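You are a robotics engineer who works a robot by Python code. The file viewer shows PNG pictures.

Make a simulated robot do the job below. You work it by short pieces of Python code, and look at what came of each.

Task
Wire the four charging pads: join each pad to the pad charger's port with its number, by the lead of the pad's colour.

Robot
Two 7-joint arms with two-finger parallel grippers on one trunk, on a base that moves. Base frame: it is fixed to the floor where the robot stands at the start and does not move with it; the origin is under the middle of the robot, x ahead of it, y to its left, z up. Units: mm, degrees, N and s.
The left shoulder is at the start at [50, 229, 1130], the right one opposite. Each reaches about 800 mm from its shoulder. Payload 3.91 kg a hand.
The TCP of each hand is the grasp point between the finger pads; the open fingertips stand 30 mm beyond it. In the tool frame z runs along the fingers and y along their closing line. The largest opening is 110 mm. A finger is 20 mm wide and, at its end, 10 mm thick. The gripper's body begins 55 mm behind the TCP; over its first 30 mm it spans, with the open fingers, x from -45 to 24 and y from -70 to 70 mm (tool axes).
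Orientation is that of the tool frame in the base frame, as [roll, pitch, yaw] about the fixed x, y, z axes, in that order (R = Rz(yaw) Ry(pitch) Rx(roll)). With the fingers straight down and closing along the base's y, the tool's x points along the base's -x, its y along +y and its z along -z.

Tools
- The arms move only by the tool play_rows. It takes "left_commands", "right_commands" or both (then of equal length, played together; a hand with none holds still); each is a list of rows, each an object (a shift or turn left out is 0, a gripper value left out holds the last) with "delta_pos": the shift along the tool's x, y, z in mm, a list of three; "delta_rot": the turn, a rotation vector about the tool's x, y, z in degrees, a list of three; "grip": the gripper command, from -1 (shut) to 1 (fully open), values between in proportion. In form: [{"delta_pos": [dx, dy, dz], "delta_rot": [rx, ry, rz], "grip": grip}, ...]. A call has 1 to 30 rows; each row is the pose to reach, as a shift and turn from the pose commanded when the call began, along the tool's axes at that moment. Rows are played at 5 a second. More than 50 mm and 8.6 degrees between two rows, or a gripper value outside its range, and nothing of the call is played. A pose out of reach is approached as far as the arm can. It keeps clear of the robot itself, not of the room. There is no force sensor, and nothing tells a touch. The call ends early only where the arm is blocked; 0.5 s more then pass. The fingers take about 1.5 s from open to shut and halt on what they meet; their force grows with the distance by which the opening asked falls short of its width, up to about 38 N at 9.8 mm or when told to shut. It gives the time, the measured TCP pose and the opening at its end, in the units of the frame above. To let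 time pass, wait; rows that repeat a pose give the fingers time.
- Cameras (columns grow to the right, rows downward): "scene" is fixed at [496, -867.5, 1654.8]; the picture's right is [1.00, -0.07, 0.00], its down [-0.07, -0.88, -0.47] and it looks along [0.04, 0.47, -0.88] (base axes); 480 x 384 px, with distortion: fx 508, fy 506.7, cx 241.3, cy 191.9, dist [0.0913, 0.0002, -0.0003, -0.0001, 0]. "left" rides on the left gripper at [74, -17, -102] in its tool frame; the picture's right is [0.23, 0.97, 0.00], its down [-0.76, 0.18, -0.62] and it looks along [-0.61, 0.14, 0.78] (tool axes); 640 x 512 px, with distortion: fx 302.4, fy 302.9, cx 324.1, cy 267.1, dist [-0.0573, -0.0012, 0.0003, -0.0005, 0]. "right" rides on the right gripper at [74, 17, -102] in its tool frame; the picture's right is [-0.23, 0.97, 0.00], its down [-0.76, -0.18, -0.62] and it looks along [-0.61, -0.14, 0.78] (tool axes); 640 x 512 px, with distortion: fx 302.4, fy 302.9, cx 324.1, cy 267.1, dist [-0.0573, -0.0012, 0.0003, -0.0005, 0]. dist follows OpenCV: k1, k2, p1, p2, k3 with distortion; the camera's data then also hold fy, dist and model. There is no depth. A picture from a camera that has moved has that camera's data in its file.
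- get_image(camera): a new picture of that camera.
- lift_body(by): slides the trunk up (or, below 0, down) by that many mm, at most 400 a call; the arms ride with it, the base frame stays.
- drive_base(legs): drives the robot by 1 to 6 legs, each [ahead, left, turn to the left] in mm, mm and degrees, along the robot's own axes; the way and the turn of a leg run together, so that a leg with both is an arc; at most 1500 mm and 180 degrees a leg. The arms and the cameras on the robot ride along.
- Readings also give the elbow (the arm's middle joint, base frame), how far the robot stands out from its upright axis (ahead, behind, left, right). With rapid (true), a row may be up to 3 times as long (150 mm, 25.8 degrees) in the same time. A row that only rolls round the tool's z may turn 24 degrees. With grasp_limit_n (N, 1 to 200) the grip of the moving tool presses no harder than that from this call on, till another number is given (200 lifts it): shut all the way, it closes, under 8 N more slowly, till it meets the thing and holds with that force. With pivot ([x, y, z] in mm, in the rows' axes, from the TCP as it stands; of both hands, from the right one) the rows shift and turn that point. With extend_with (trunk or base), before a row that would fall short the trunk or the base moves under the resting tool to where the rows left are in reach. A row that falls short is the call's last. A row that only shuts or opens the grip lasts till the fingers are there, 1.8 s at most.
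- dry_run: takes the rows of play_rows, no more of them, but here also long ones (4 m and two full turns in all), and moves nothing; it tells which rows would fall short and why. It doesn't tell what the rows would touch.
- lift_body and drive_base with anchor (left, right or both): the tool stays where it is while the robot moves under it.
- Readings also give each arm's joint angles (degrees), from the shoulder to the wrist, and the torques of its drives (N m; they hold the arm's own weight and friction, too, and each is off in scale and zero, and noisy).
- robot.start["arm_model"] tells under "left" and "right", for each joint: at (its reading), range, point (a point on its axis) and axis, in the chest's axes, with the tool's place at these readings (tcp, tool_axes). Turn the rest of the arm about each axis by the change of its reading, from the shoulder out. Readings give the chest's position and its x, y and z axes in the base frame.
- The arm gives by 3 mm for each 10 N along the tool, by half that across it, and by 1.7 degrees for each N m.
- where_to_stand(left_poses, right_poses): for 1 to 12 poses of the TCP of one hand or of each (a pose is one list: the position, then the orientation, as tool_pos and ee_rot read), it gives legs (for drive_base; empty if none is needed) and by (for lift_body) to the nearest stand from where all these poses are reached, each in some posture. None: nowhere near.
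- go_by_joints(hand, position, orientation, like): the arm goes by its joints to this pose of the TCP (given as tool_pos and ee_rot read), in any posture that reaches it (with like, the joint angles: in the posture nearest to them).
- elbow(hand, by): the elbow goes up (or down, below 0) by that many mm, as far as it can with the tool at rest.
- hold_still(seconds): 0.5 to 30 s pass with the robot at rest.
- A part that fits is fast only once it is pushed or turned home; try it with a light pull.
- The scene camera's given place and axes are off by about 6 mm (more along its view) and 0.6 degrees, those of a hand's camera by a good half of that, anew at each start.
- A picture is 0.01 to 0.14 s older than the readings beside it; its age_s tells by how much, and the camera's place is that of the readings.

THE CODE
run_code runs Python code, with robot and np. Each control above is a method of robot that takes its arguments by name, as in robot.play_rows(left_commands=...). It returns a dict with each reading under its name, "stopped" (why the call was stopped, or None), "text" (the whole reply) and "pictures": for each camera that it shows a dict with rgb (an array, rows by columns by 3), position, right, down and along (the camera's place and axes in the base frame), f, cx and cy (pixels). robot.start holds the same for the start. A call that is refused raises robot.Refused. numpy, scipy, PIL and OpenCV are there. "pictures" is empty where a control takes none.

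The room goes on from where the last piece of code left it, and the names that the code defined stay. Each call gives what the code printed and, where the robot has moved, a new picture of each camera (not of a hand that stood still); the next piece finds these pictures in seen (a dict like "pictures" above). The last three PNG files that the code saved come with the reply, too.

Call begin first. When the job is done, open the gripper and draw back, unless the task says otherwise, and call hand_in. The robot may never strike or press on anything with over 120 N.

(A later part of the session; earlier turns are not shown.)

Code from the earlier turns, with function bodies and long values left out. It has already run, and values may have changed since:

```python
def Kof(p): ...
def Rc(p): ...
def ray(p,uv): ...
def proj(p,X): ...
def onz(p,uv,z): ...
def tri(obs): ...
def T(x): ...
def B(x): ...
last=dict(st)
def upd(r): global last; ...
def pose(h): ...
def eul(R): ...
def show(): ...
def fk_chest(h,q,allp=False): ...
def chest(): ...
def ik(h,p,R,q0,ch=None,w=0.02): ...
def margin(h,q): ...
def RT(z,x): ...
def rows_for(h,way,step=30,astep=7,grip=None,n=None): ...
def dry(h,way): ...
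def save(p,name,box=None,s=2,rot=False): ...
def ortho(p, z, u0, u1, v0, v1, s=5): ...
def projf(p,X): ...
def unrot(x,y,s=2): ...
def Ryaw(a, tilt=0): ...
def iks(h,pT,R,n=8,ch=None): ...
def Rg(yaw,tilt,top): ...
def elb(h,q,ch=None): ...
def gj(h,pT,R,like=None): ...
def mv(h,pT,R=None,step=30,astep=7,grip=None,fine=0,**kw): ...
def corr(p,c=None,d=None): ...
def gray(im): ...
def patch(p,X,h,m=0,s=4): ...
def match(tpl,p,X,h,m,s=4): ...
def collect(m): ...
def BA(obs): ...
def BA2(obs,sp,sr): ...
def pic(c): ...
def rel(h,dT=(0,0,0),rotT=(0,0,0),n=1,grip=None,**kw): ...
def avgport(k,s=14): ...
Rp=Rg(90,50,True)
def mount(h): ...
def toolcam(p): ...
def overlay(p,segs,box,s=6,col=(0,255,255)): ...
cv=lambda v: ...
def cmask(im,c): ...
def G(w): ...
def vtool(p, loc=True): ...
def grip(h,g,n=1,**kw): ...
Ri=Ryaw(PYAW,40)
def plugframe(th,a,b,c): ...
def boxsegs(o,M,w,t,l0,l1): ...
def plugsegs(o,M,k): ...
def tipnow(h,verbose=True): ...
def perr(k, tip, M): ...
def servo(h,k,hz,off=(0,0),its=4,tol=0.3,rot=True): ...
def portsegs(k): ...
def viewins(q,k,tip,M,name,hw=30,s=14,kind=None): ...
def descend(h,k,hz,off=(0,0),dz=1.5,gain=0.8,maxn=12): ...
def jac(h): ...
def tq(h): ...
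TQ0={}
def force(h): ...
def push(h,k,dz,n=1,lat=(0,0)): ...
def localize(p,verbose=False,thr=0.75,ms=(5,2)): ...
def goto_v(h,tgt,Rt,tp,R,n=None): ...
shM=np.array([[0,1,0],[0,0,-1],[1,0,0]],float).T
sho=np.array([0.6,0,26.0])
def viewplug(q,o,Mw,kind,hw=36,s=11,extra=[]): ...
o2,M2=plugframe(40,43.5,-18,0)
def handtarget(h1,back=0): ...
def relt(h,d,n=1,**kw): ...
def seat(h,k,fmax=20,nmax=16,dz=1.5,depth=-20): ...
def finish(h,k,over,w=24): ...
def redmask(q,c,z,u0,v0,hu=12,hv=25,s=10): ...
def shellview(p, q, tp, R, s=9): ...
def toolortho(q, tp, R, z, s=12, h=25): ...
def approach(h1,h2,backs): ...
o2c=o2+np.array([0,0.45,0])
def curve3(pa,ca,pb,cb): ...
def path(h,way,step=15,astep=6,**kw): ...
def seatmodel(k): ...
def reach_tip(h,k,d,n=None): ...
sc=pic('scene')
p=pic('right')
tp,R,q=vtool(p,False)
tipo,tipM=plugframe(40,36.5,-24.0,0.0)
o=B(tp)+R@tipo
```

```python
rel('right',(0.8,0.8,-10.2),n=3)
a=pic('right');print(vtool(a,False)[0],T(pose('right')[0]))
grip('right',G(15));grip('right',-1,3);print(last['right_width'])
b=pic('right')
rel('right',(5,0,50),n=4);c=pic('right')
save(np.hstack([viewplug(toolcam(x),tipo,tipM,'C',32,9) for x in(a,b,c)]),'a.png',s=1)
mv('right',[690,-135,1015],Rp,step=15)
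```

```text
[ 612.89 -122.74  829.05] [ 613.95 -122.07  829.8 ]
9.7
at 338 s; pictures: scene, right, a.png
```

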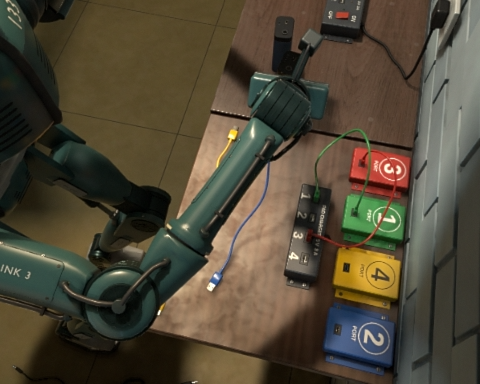

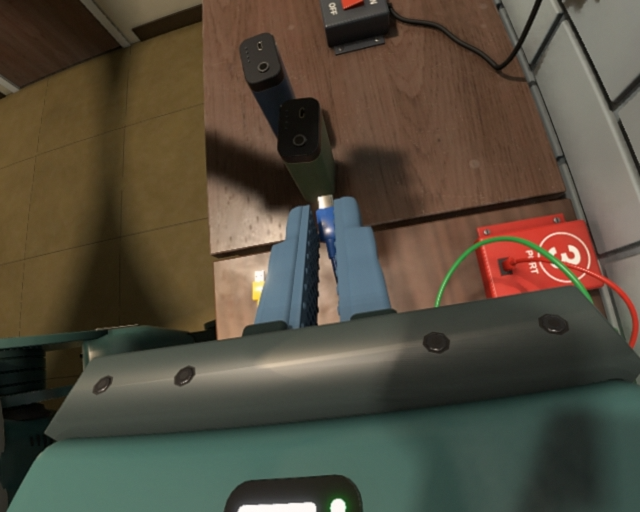

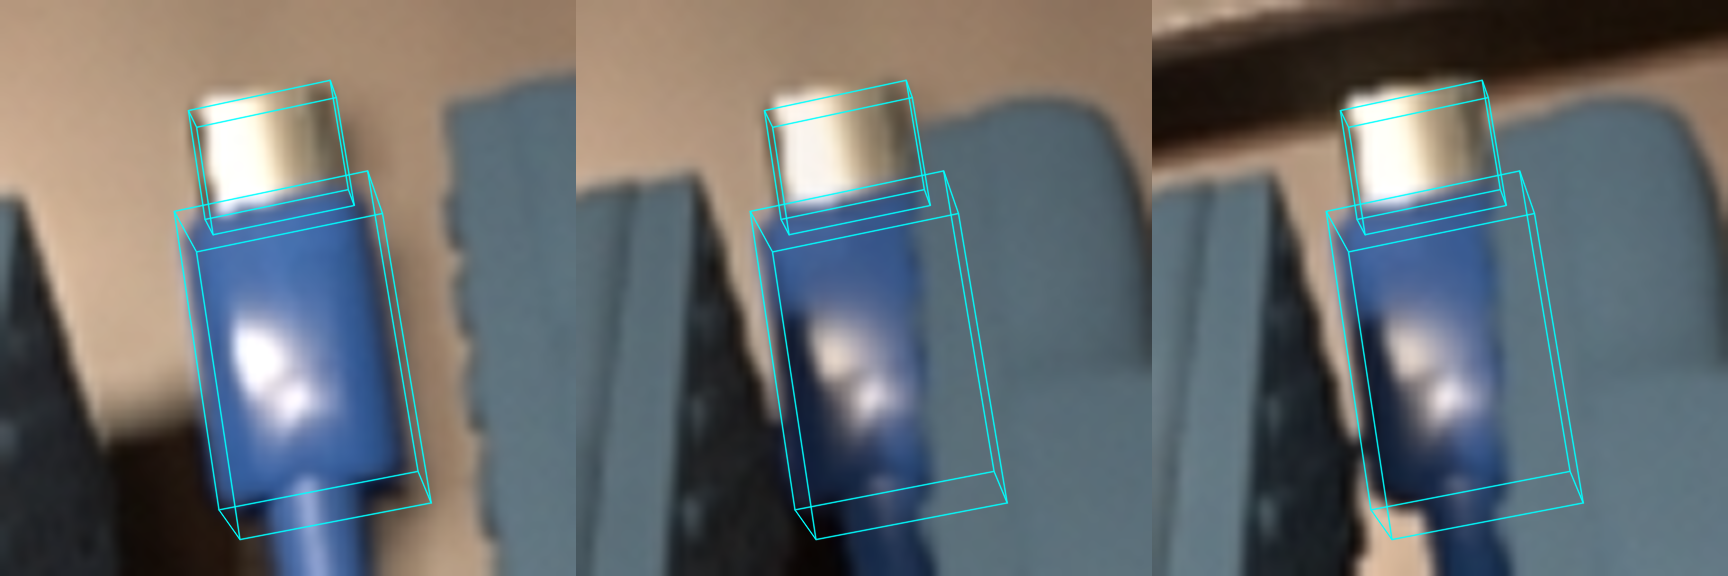

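```python
tipo,tipM=plugframe(40,36.7,-23.8,-0.35)
print(dry('right',[([690,-260,1020],Ri),([760,-420,1010],Ri),([812,-451,900],Ri),([814,-451,853],Ri)]))
mv('right',[690,-260,1020],Ri,step=15,astep=5)
a=pic('scene')
mv('right',[770,-430,1000],Ri,step=15)
b=pic('scene')
mv('right',[812,-451,895],Ri,step=15);show()
c=pic('scene')
save(np.hstack([x['rgb'][130:384,170:400] for x in(a,b,c)]),'a.png',s=2.5)
```

```text
every row is in reach
left T [ 638.38   59.2  1088.7 ] z [ 0.6  -0.22 -0.77] x [-0.72  0.26 -0.64] w 24.1 q [74.3, 85.3, -49.8, 120.0, 91.1, -73.4, 15.6] elb [ 289.96  248.4  1119.2 ]
right T [ 809.92 -450.81  896.9 ] z [ 0.64 -0.   -0.77] x [-0.77  0.01 -0.64] w 9.7 q [90.2, 36.4, -103.7, 93.1, 50.3, -59.0, 73.3] elb [ 514.24 -685.81 1115.2 ]
base [101.0, -336.7, -17.0] chest [ 200.82 -288.8  1117.3 ] t 348.6
at 349 s; pictures: scene, right, a.png
```

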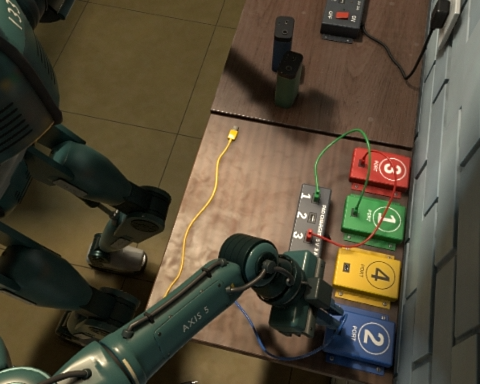

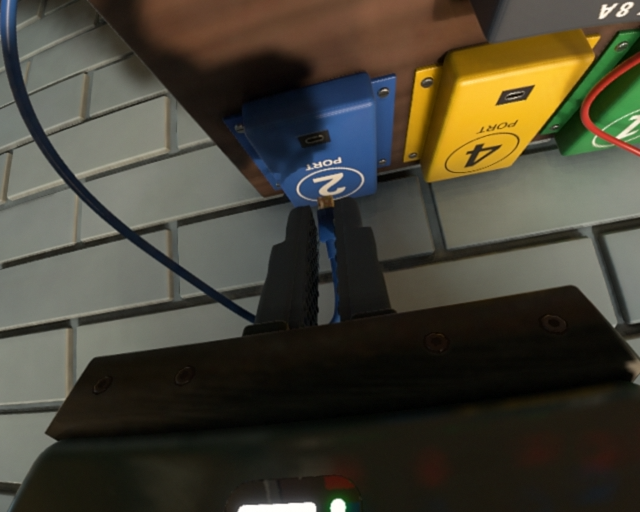

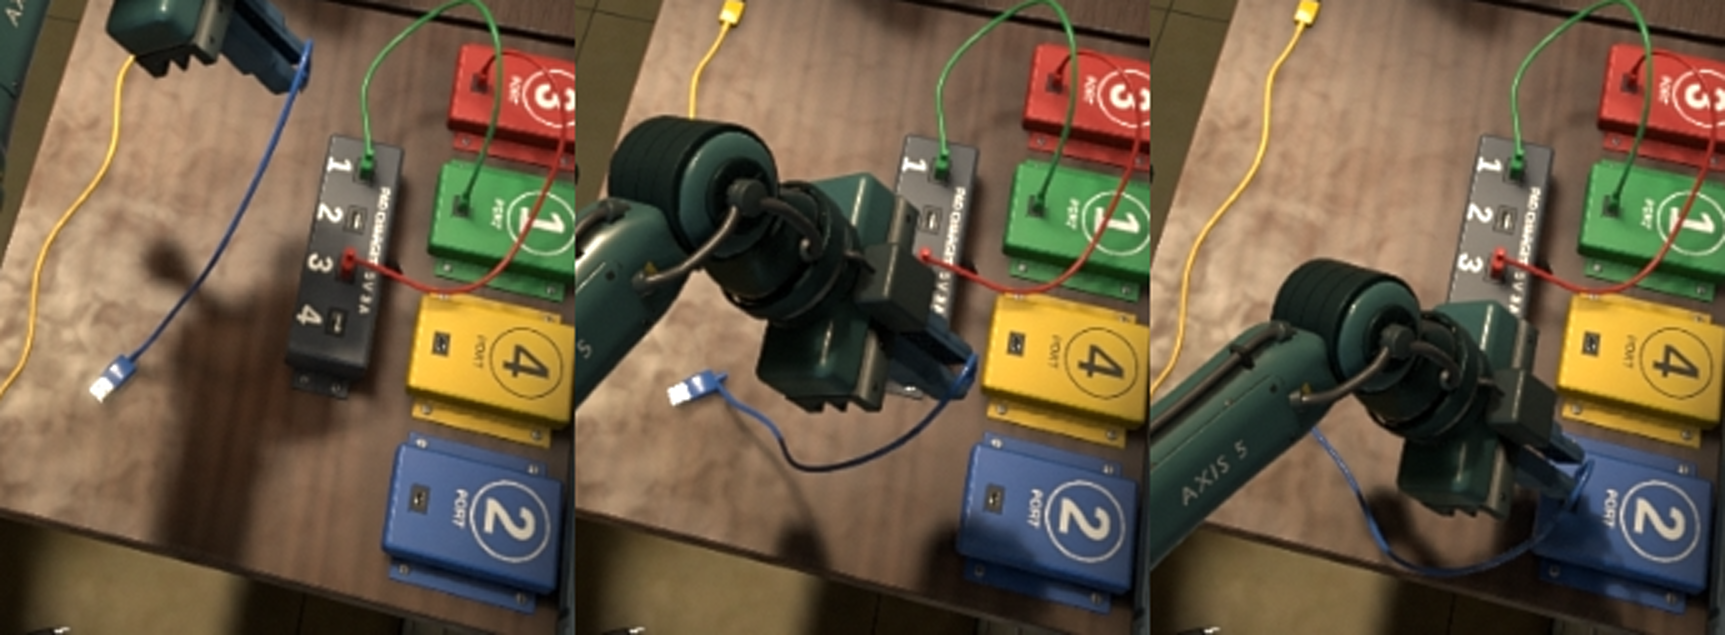

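```python
TQ0.pop('right',None)
tip,M,p,q=servo('right','b',8,its=1)
a=viewins(q,'b',tip,M,None,s=10)
tip,M,q,e=descend('right','b',1.0,gain=0.6)
TQ0['right']=tq('right')
b=viewins(q,'b',tip,M,None,s=10);save(np.vstack([a,b]),'a.png',s=1)
```

```text
tip [-2.33  0.58 36.05] rot [-0.1  -0.18 -0.18] n 5
  tip [ 0.39 -2.    7.08] rot [-0.1  -0.27  0.01] n 4
  start [ 0.4  -2.    7.08] [-0.1  -0.27  0.01] 4
  push 1.5 [-0.2  1.2] tip [-0.23 -0.21  5.51] rot [-0.11 -0.22 -0.12] 4 F 
  push 1.5 [0.1 0.1] tip [-0.15 -0.34  3.99] rot [-0.12 -0.21 -0.1 ] 3 F 
  push 1.5 [0.1 0.2] tip [-0.61 -0.61  3.  ] rot [-0.08 -0.31 -0.09] 3 F 
  push 1.5 [0.4 0.4] tip [0.34 0.83 1.43] rot [-0.21 -0.25 -0.06] 3 F 
  push 0.7 [-0.2 -0.5] tip [ 0.11 -0.13  1.26] rot [-0.07 -0.29 -0.21] 3 F
at 352 s; pictures: scene, right, a.png
```

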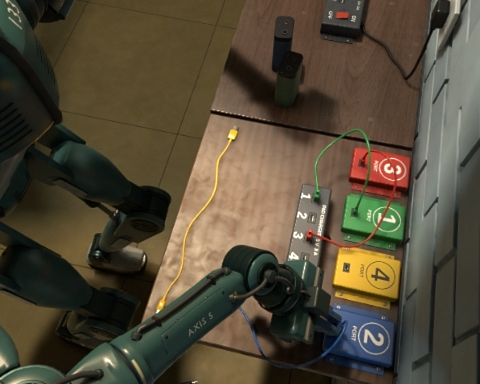

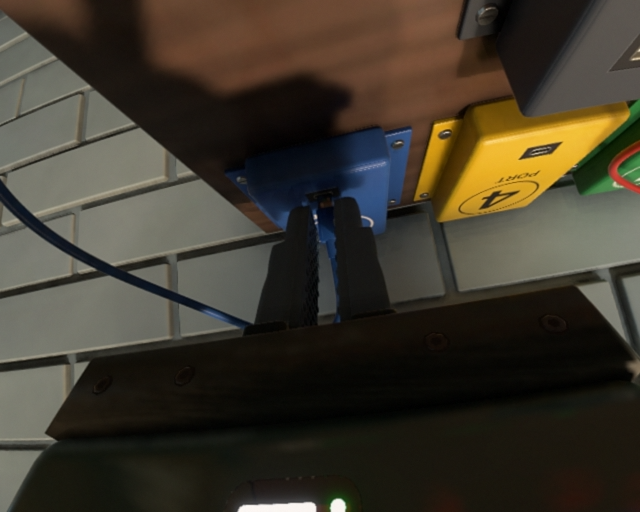

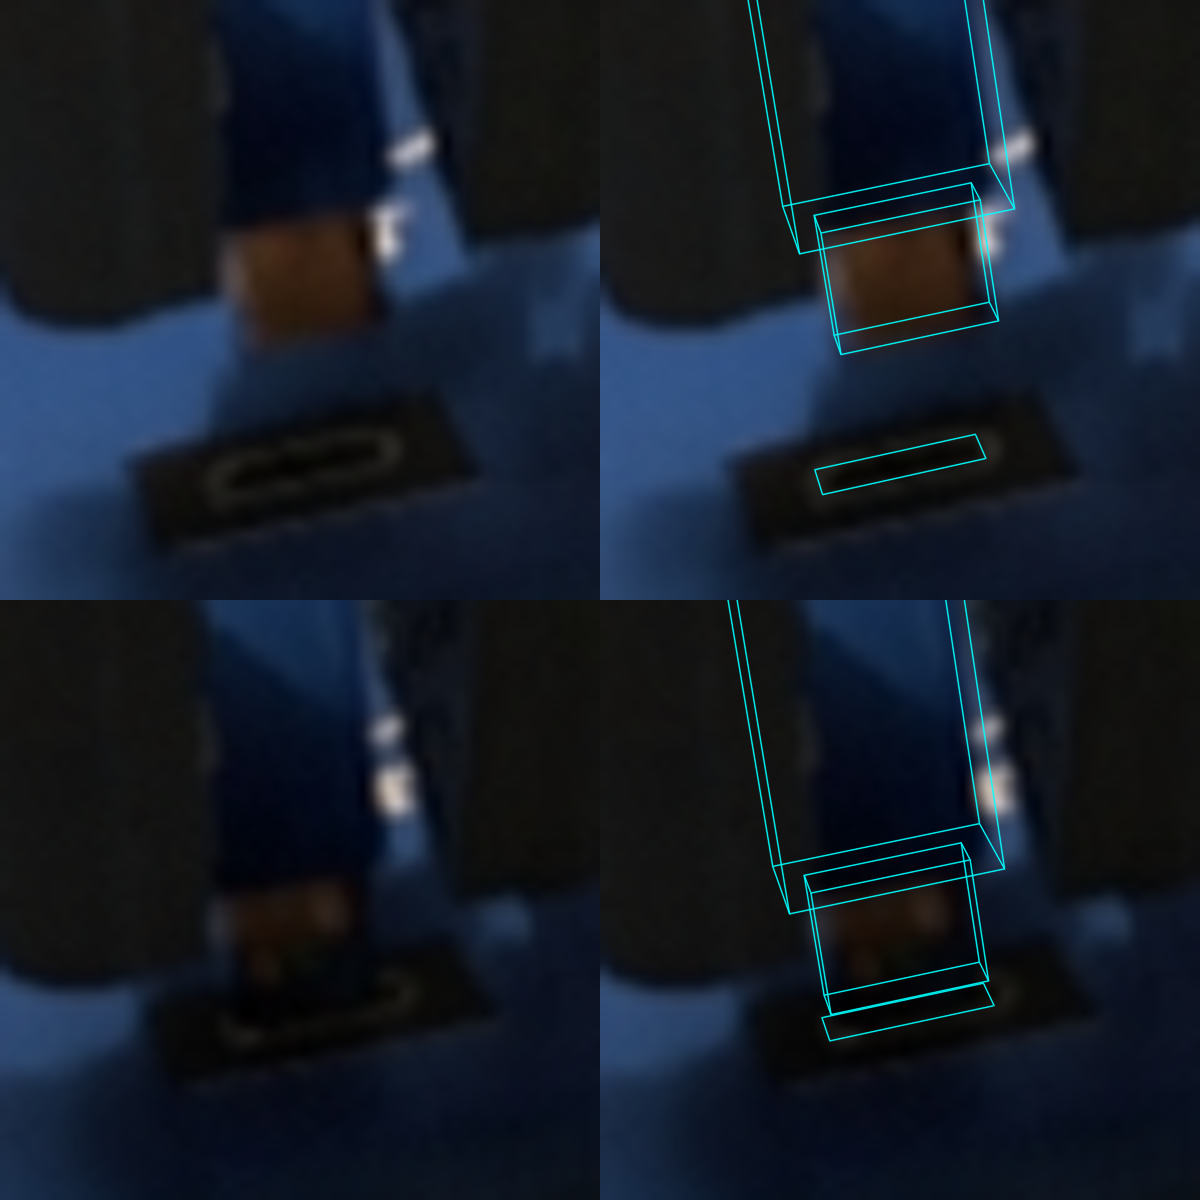

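```python
tip,M,q,e=push('right','b',1.4,lat=(0,-0.2))
tip,M,q,e=seat('right','b',fmax=9,nmax=6)
_=viewins(q,'b',tip,M,'a.png',s=10)
```

```text
push 1.4 [ 0.  -0.2] tip [-0.09 -0.08  1.07] rot [-0.12 -0.17 -0.14] 3 F [-4. -1.  1.]
  push 1.5 [0 0] tip [ 0.29 -0.22 -0.36] rot [-0.3   0.06 -0.28] 3 F [-4. -3. -1.]
  push 1.5 [0 0] tip [ 0.25 -0.36 -0.61] rot [-0.21  0.22 -0.22] 3 F [-2. -1. -3.]
  push 1.5 [0 0] tip [ 0.12 -0.42 -0.81] rot [-0.19  0.3  -0.19] 3 F [-1.  0. -6.]
  push 1.5 [0 0] tip [ 0.19 -0.4  -1.2 ] rot [-0.22  0.36 -0.19] 3 F [-2. -0. -6.]
  push 1.5 [0 0] tip [ 0.26 -0.23 -1.84] rot [ 0.06  0.2  -0.11] 3 F [-0.  0. -6.]
  push 1.5 [0 0] tip [-0.25 -0.56 -2.38] rot [ 0.01  0.18 -0.18] 3 F [ 1.  1. -9.]
at 355 s; pictures: scene, right, a.png
```

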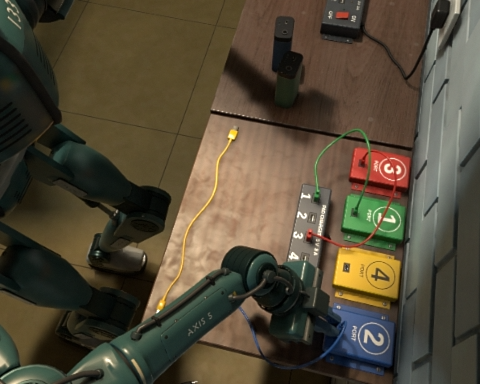

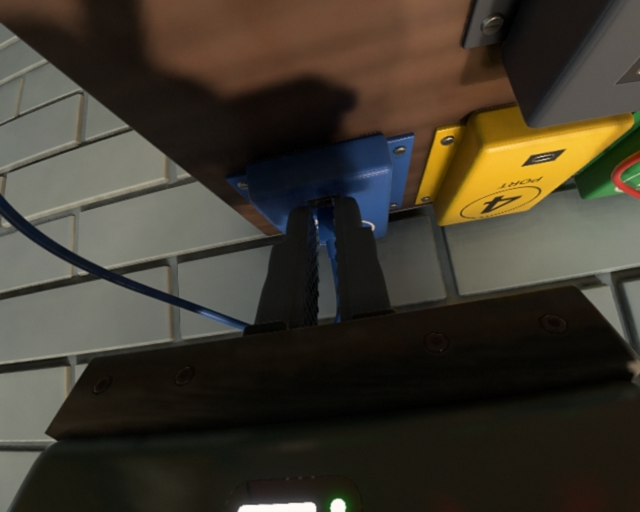

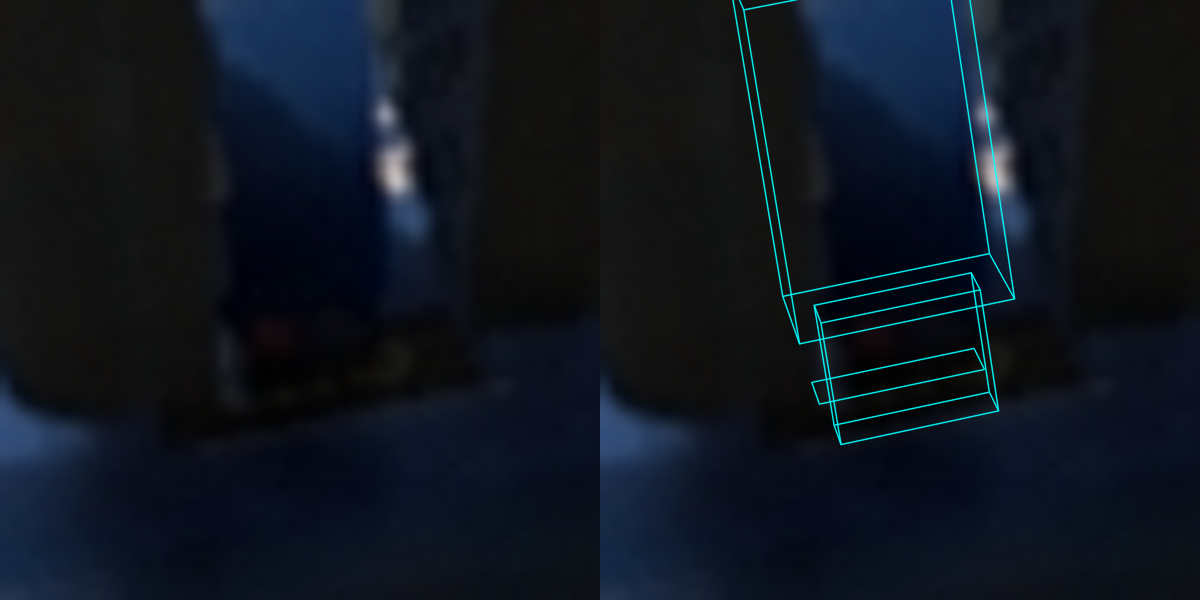

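```python
tip,M,q,e=seat('right','b',fmax=17,nmax=9)
_=viewins(q,'b',tip,M,'a.png',s=10)
```

```text
push 1.5 [0 0] tip [ 0.62  0.18 -2.95] rot [ 0.11  0.38 -0.08] 3 F [  1.  -1. -10.]
  push 1.5 [0 0] tip [ 0.33 -0.09 -3.26] rot [ 0.02  0.43 -0.18] 3 F [  1.  -1. -11.]
  push 1.5 [0 0] tip [-0.08 -0.05 -6.56] rot [-0.04  0.27 -0.1 ] 3 F [  3.   0. -10.]
  push 1.5 [0 0] tip [-0.01 -0.34 -6.56] rot [-0.04  0.36 -0.24] 3 F [  2.   2. -11.]
  push 1.5 [0 0] tip [-0.03 -0.15 -6.58] rot [ 0.12  0.58 -0.01] 3 F [  3.   2. -14.]
  push 1.5 [0 0] tip [ 0.84  0.49 -7.27] rot [0.04 0.78 0.13] 3 F [  4.   2. -16.]
  push 1.5 [0 0] tip [ 0.21 -0.   -6.84] rot [ 0.01  1.   -0.13] 3 F [  3.   1. -18.]
at 358 s; pictures: scene, right, a.png
```

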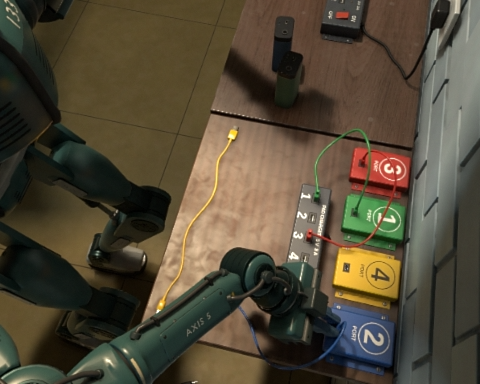

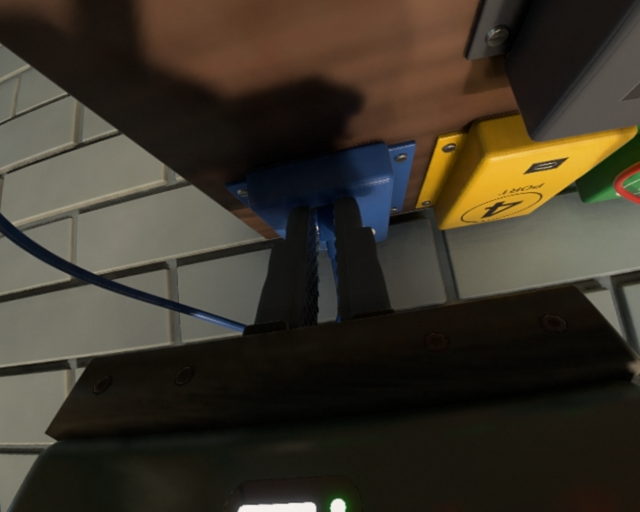

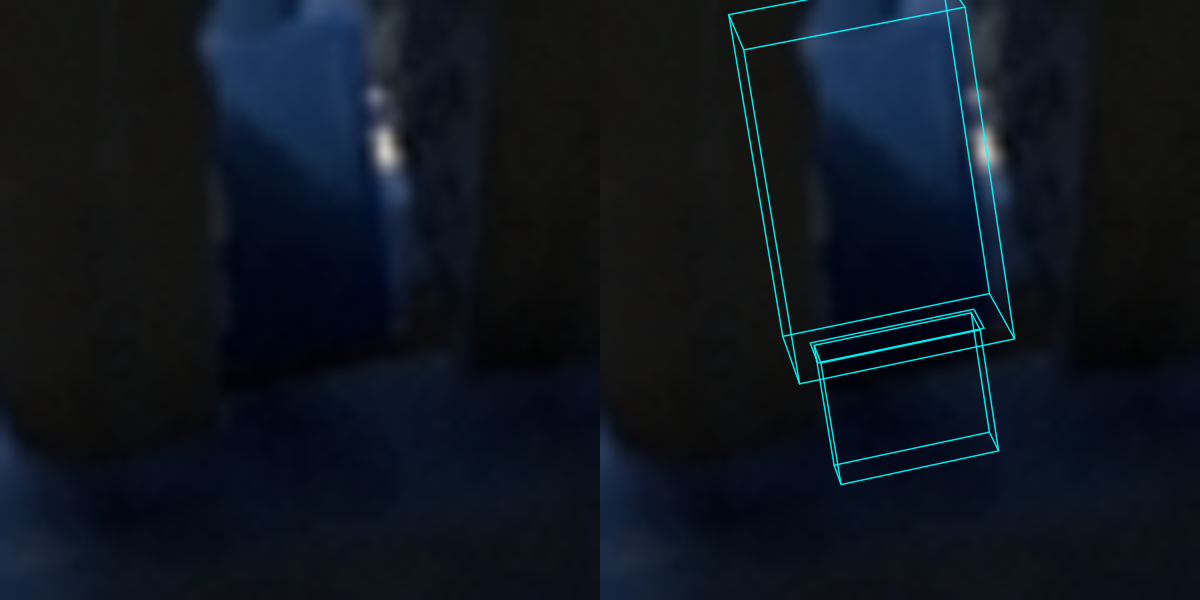

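```python
finish('right','b',12.5)
p=pic('right');save(p,'a.png',box=(230,110,430,260),s=5,rot=True)
mv('right',[720,-440,990],Ri,step=20);mv('right',[640,-400,1010],Ryaw(20,15))
mv('right',[655,-400,940],Ryaw(20,0),grip=G(30));show()
p=pic('right');tp,R,q=vtool(p);print(tp,localize(p,True)[2])
save(ortho(q,806,600,700,-450,-350,9),'b.png',s=1)
```

```text
push -12.5 [0 0] tip [ 0.31  0.09 -6.89] rot [-0.07 -0.34 -0.33] 3 F [-2. -2.  1.]
  push -3.5 [0 0] tip [-0.02  0.19 -6.91] rot [-0.13 -0.65 -0.24] 3 F [-3. -4.  6.]
  push 13.5 [0 0] tip [-0.01  0.05 -6.97] rot [-0.24  0.63 -0.27] 3 F [ -1.  -3. -11.]
  push -9.5 [0 0] tip [ 0.23  0.2  -7.06] rot [-0.07 -0.09 -0.2 ] 3 F [-3. -2.  0.]
left T [ 638.98   59.28 1087.9 ] z [ 0.6  -0.22 -0.77] x [-0.72  0.26 -0.64] w 24.1 q [74.3, 85.4, -49.9, 120.1, 91.1, -73.2, 15.6] elb [ 287.52  245.53 1119.2 ]
right T [ 655.94 -398.62  938.2 ] z [-0. -0. -1.] x [-0.94 -0.34  0.  ] w 29.9 q [97.1, 32.7, -97.0, 100.2, 95.3, -86.1, 47.5] elb [ 521.87 -665.87 1150.7 ]
base [101.0, -336.7, -17.0] chest [ 201.24 -288.45 1118.1 ] t 366.5
loc ['d1'] [ 0.1  -0.18 -0.08] [-0.   -0.02  0.  ]
[ 656.08 -397.53  938.37] 1
at 366 s; pictures: scene, right, a.png, b.png
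```

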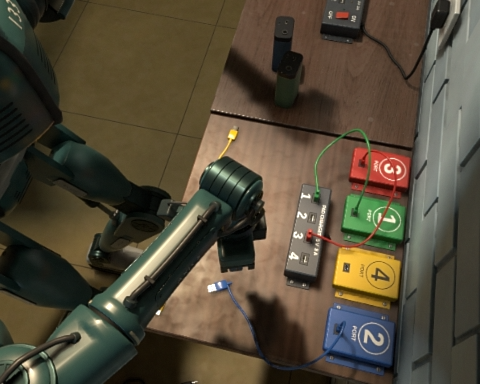

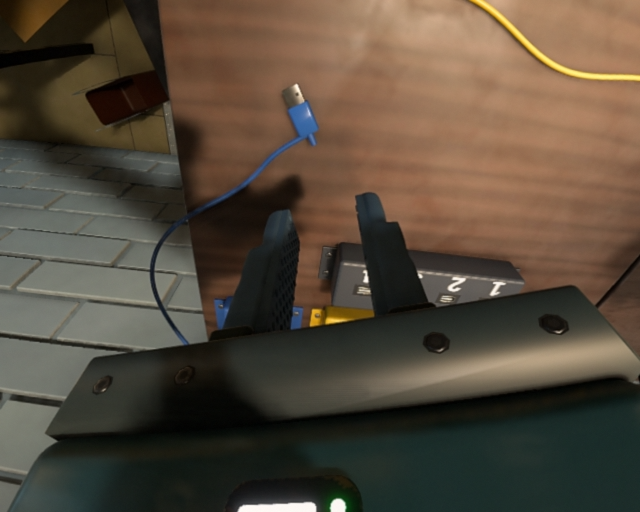

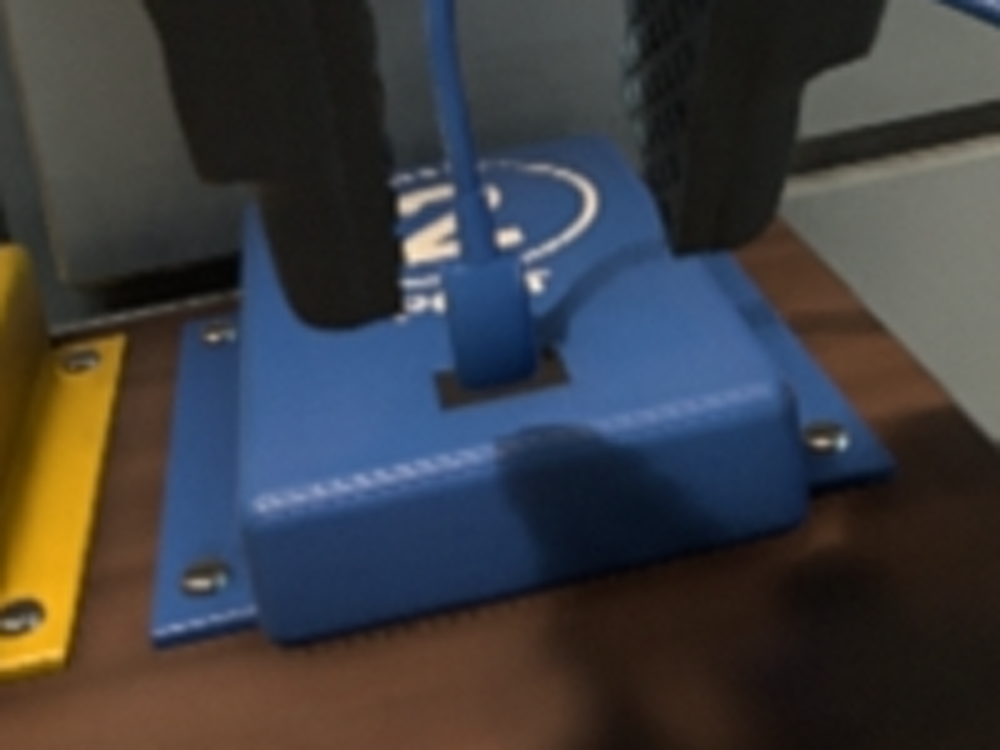

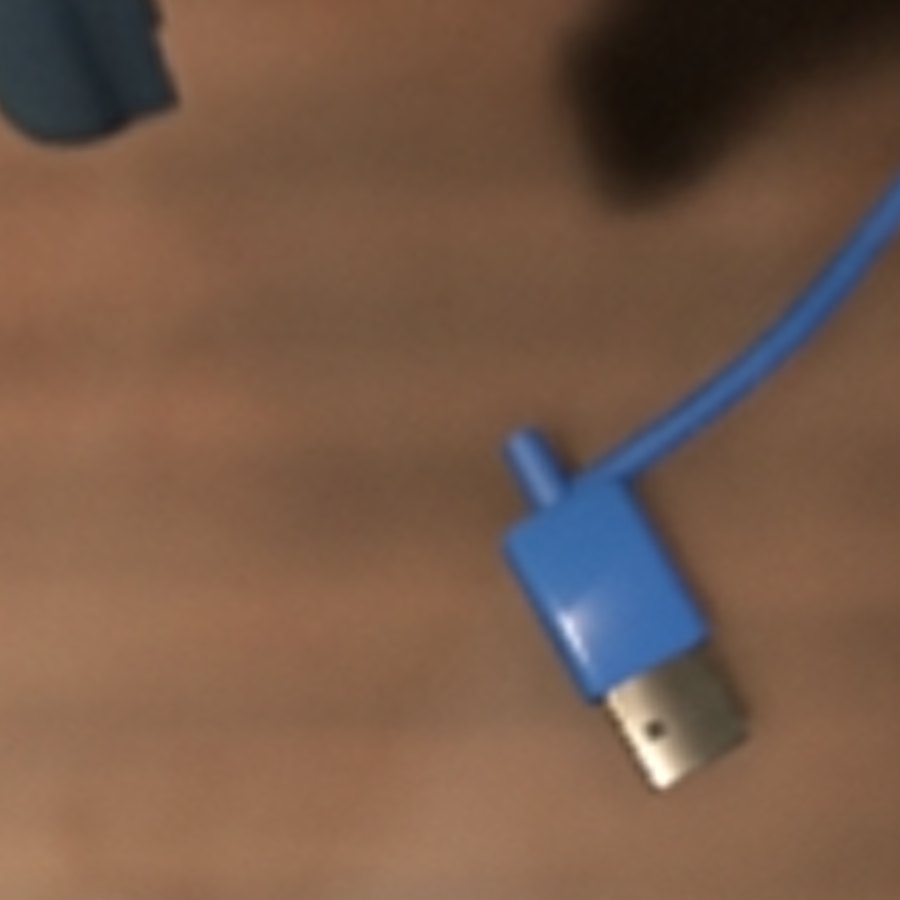

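```python
Rv=Ryaw(28.6,0)
goto_v('right',[615.8,-428.0,846],Rv,tp,R)
p=pic('right');tp,R,q=vtool(p);print(tp,T(pose('right')[0]),localize(p)[2])
a=shellview(p,q,tp,R);save(np.hstack([a,viewplug(q,B(tp)*[1,1,0]+[0,0,806]+R[:,0]*.6,R@shM*1e-6+R@shM*0,'A',48,9)]),'a.png',s=1)
```

```text
[ 614.16 -429.42  847.11] [ 614.63 -428.83  848.1 ] 0
at 368 s; pictures: scene, right, a.png
```

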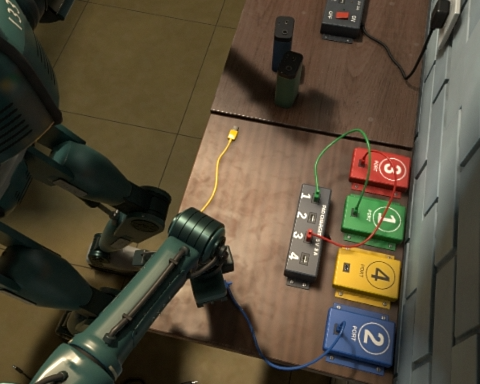

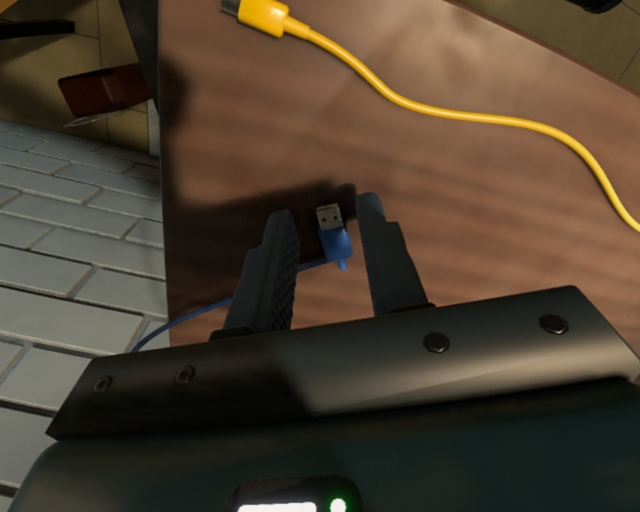

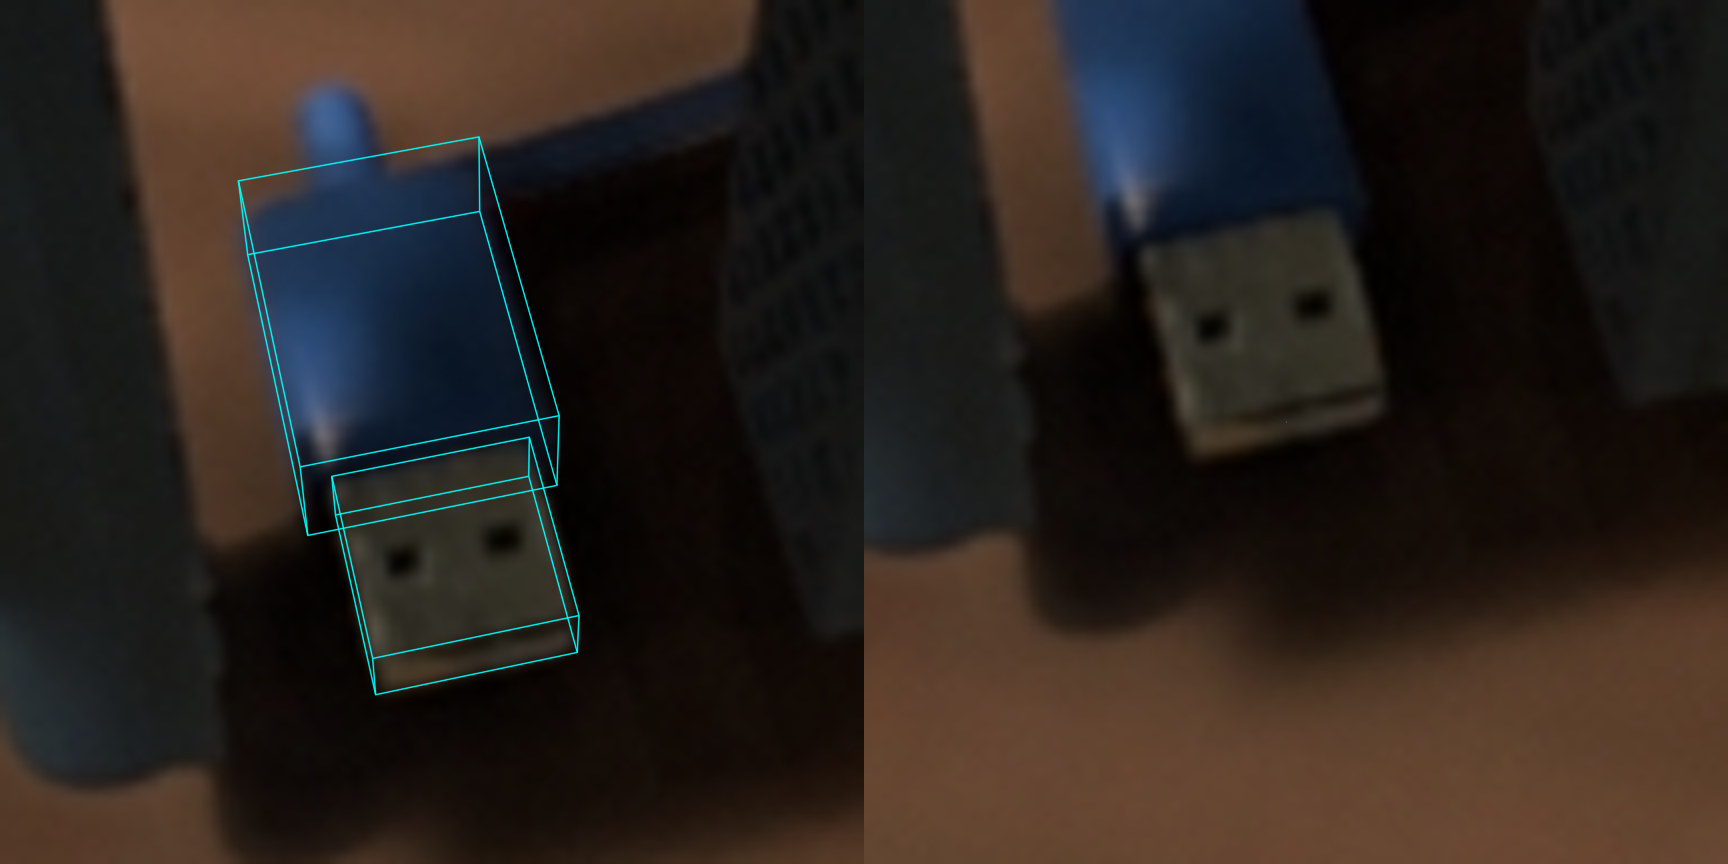

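```python
relt('right',(0,0.1,14.6),n=3)
a=pic('right')
grip('right',G(17));grip('right',-1,3);print(last['right_width'])
b=pic('right')
rel('right',(5,10,40),n=4);c=pic('right');print(last['right_width'])
save(np.hstack([viewplug(toolcam(x),sho,shM,'A',44,6) for x in(a,b,c)]),'a.png',s=1)
mv('right',[645,-370,930],Ryaw(65,30),step=20,astep=6)
mv('right',[660,-320,905],Ryaw(90,65),step=15,astep=5)
mv('left',[640,-110,1050],Ryaw(-90,60))
mv('left',[660,-220,955],Ryaw(-90,65),grip=G(22));show()
```

```text
11.5
11.5
!! off left [-0.88  2.83 -3.9 ] 0.5 
left T [ 659.12 -217.17  951.1 ] z [ 0.   -0.9  -0.43] x [-0.    0.43 -0.9 ] w 21.4 q [53.9, 46.2, -57.4, 101.0, 117.4, -55.0, -57.3] elb [436.54 154.43 993.3 ]
right T [ 660.64 -319.18  906.  ] z [ 0.    0.91 -0.42] x [-0.   -0.42 -0.91] w 11.5 q [60.9, 43.9, -75.2, 98.0, 124.3, -42.1, -65.0] elb [ 462.82 -716.18 1009.2 ]
base [101.0, -336.7, -17.0] chest [ 200.18 -287.43 1118.9 ] t 380.9
at 381 s; pictures: scene, right, left, a.png
```

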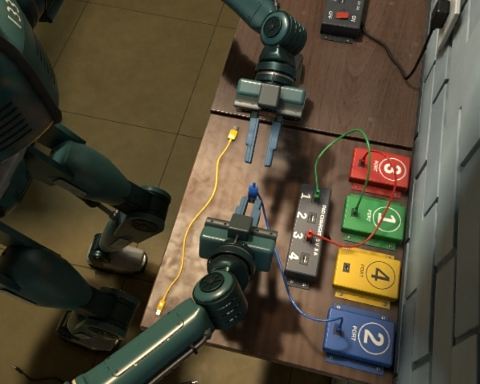

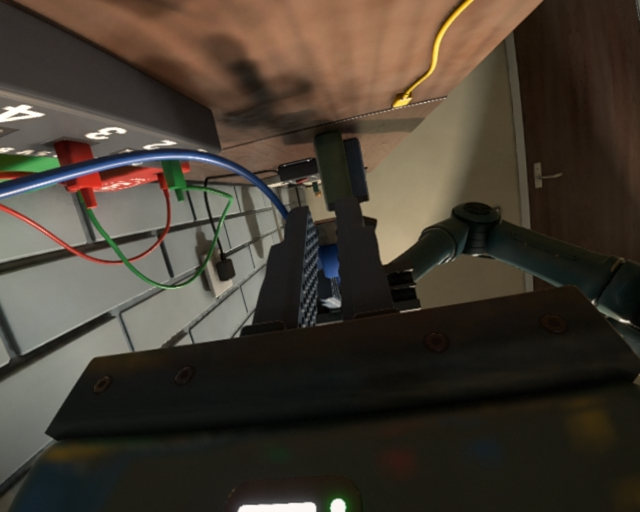

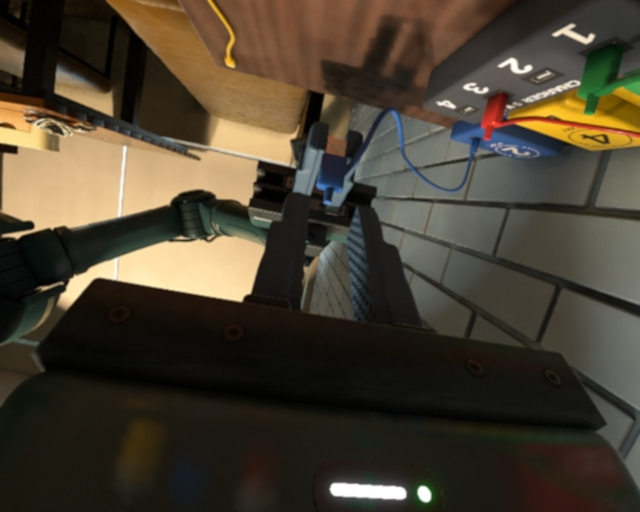

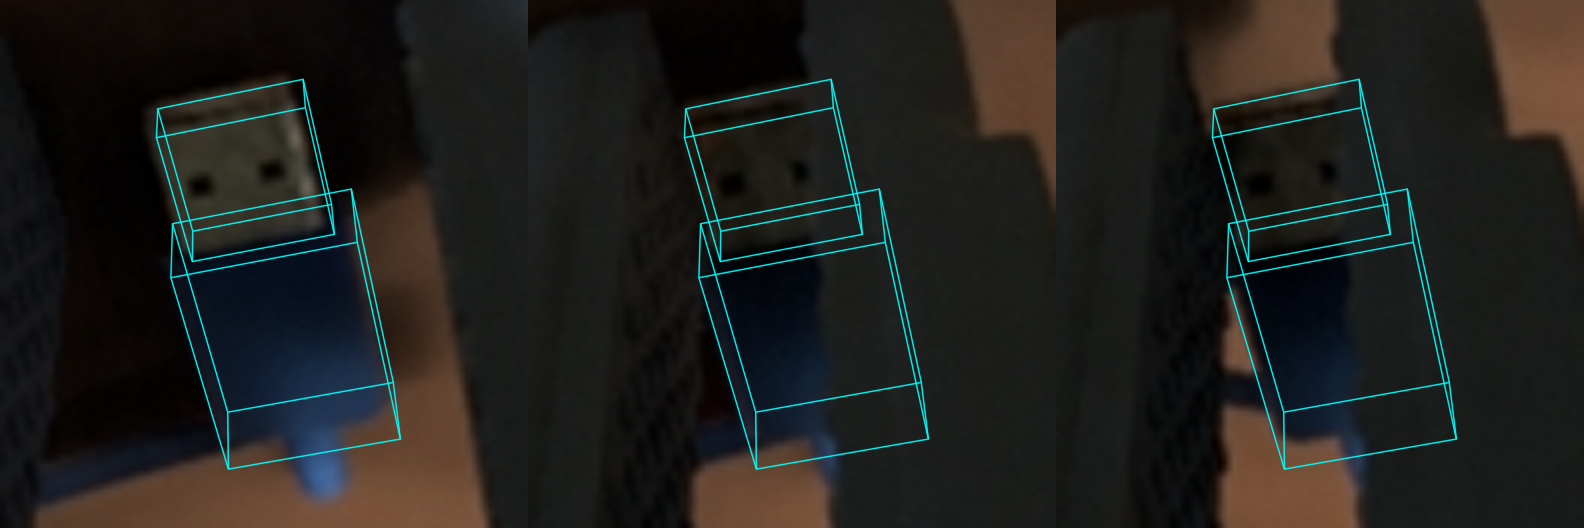

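```python
pl,ql,o,Mw=approach('right','left',[30,14])
oo=o2c+np.array([0,0,14.])
save(np.hstack([viewplug(ql,o,Mw,'A',55,7),viewplug(toolcam(pl),oo,M2,'A',55,7)[::-1,::-1]]),'a.png',s=1)
sc=pic('scene');save(sc,'b.png',box=(215,150,295,230),s=10)
```

```text
err [-0.38 -1.21  0.06] 2 2
at 383 s; pictures: scene, left, a.png, b.png
```

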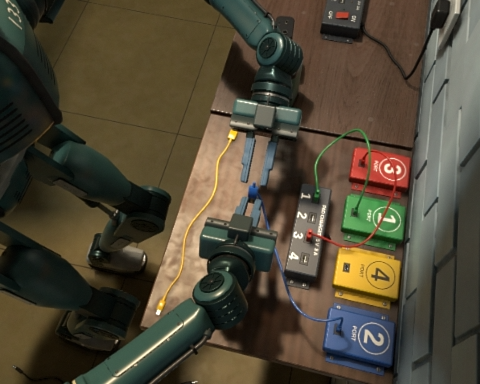

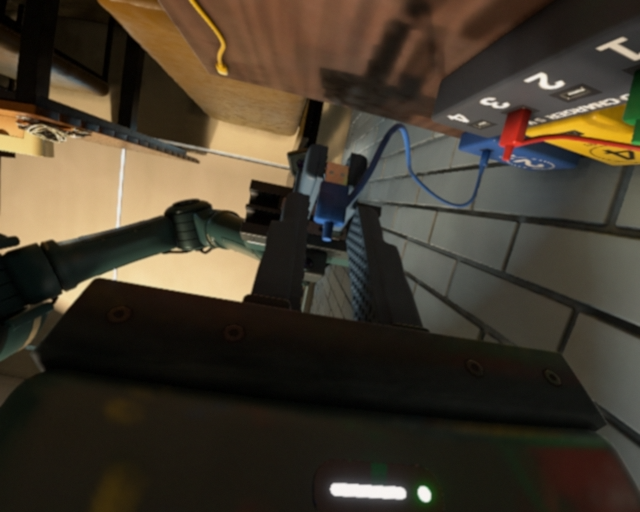

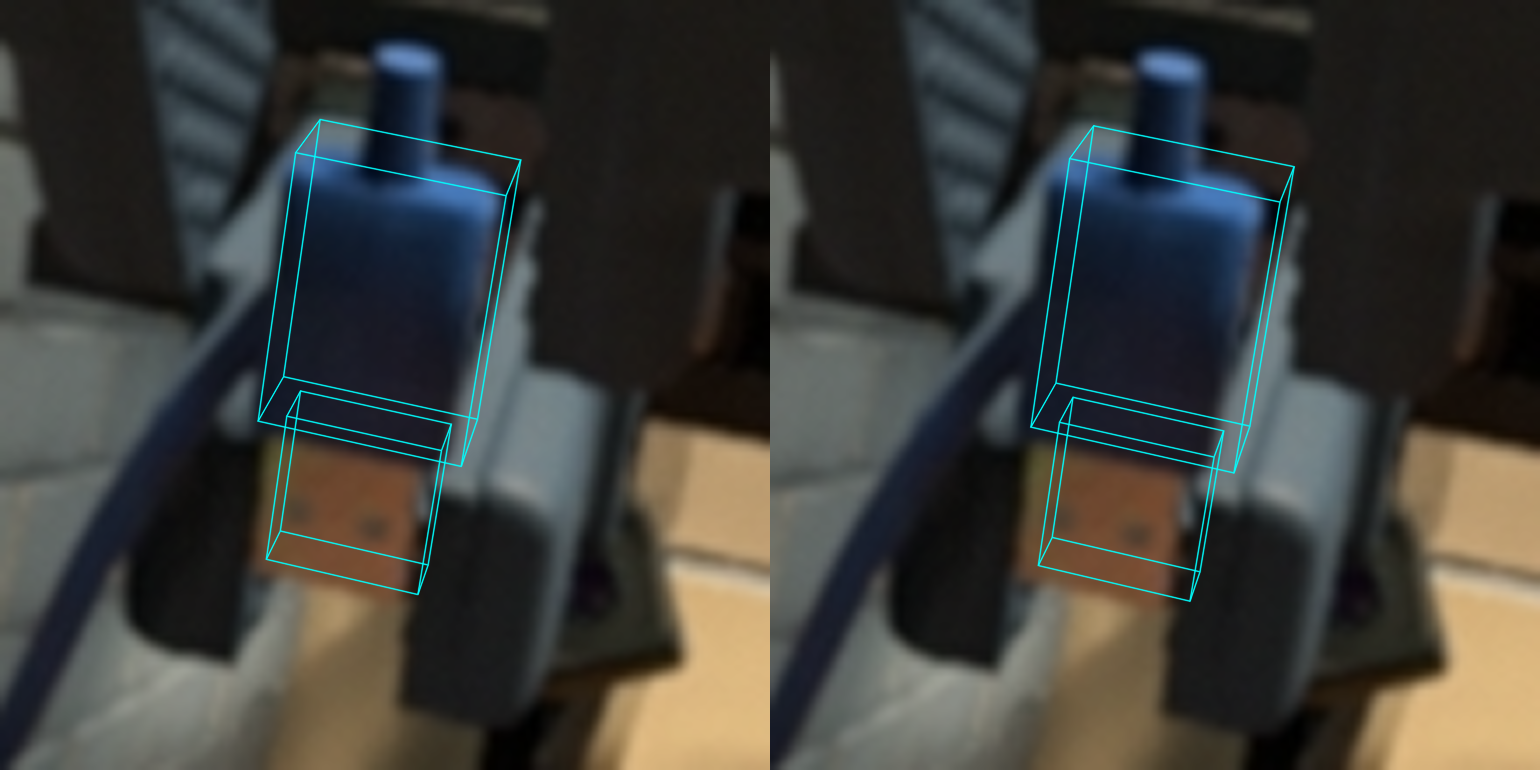

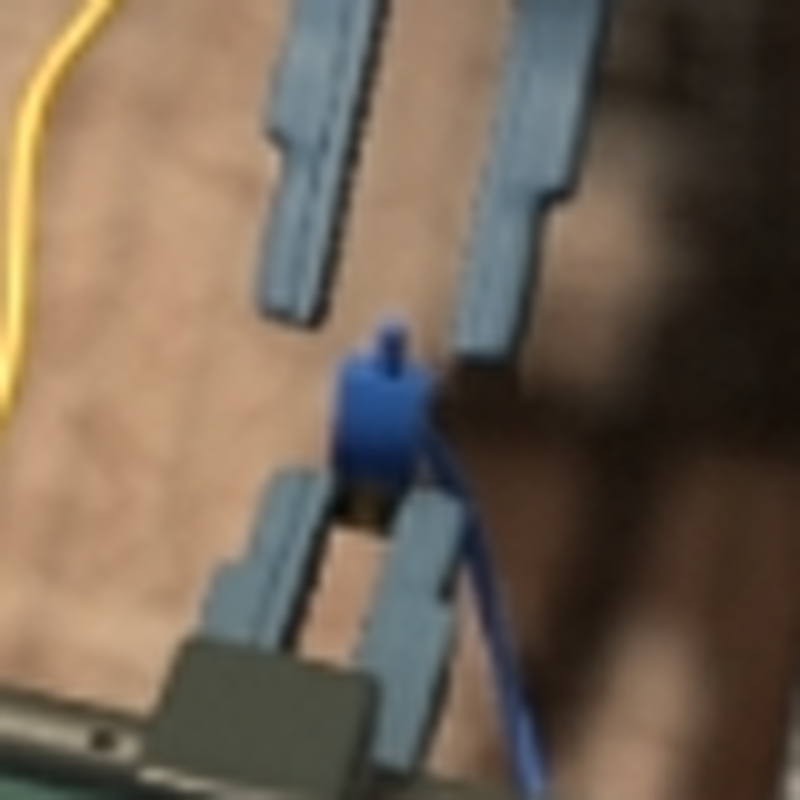

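```python
relt('left',(0.7,1.4,14.0),n=4)
pl=pic('left')
save(viewplug(toolcam(pl),o2c,M2,'A',55,7)[::-1,::-1],'a.png',s=1)
sc=pic('scene');save(sc,'b.png',box=(215,150,295,230),s=10)
```

```text
at 384 s; pictures: scene, left, a.png, b.png
```

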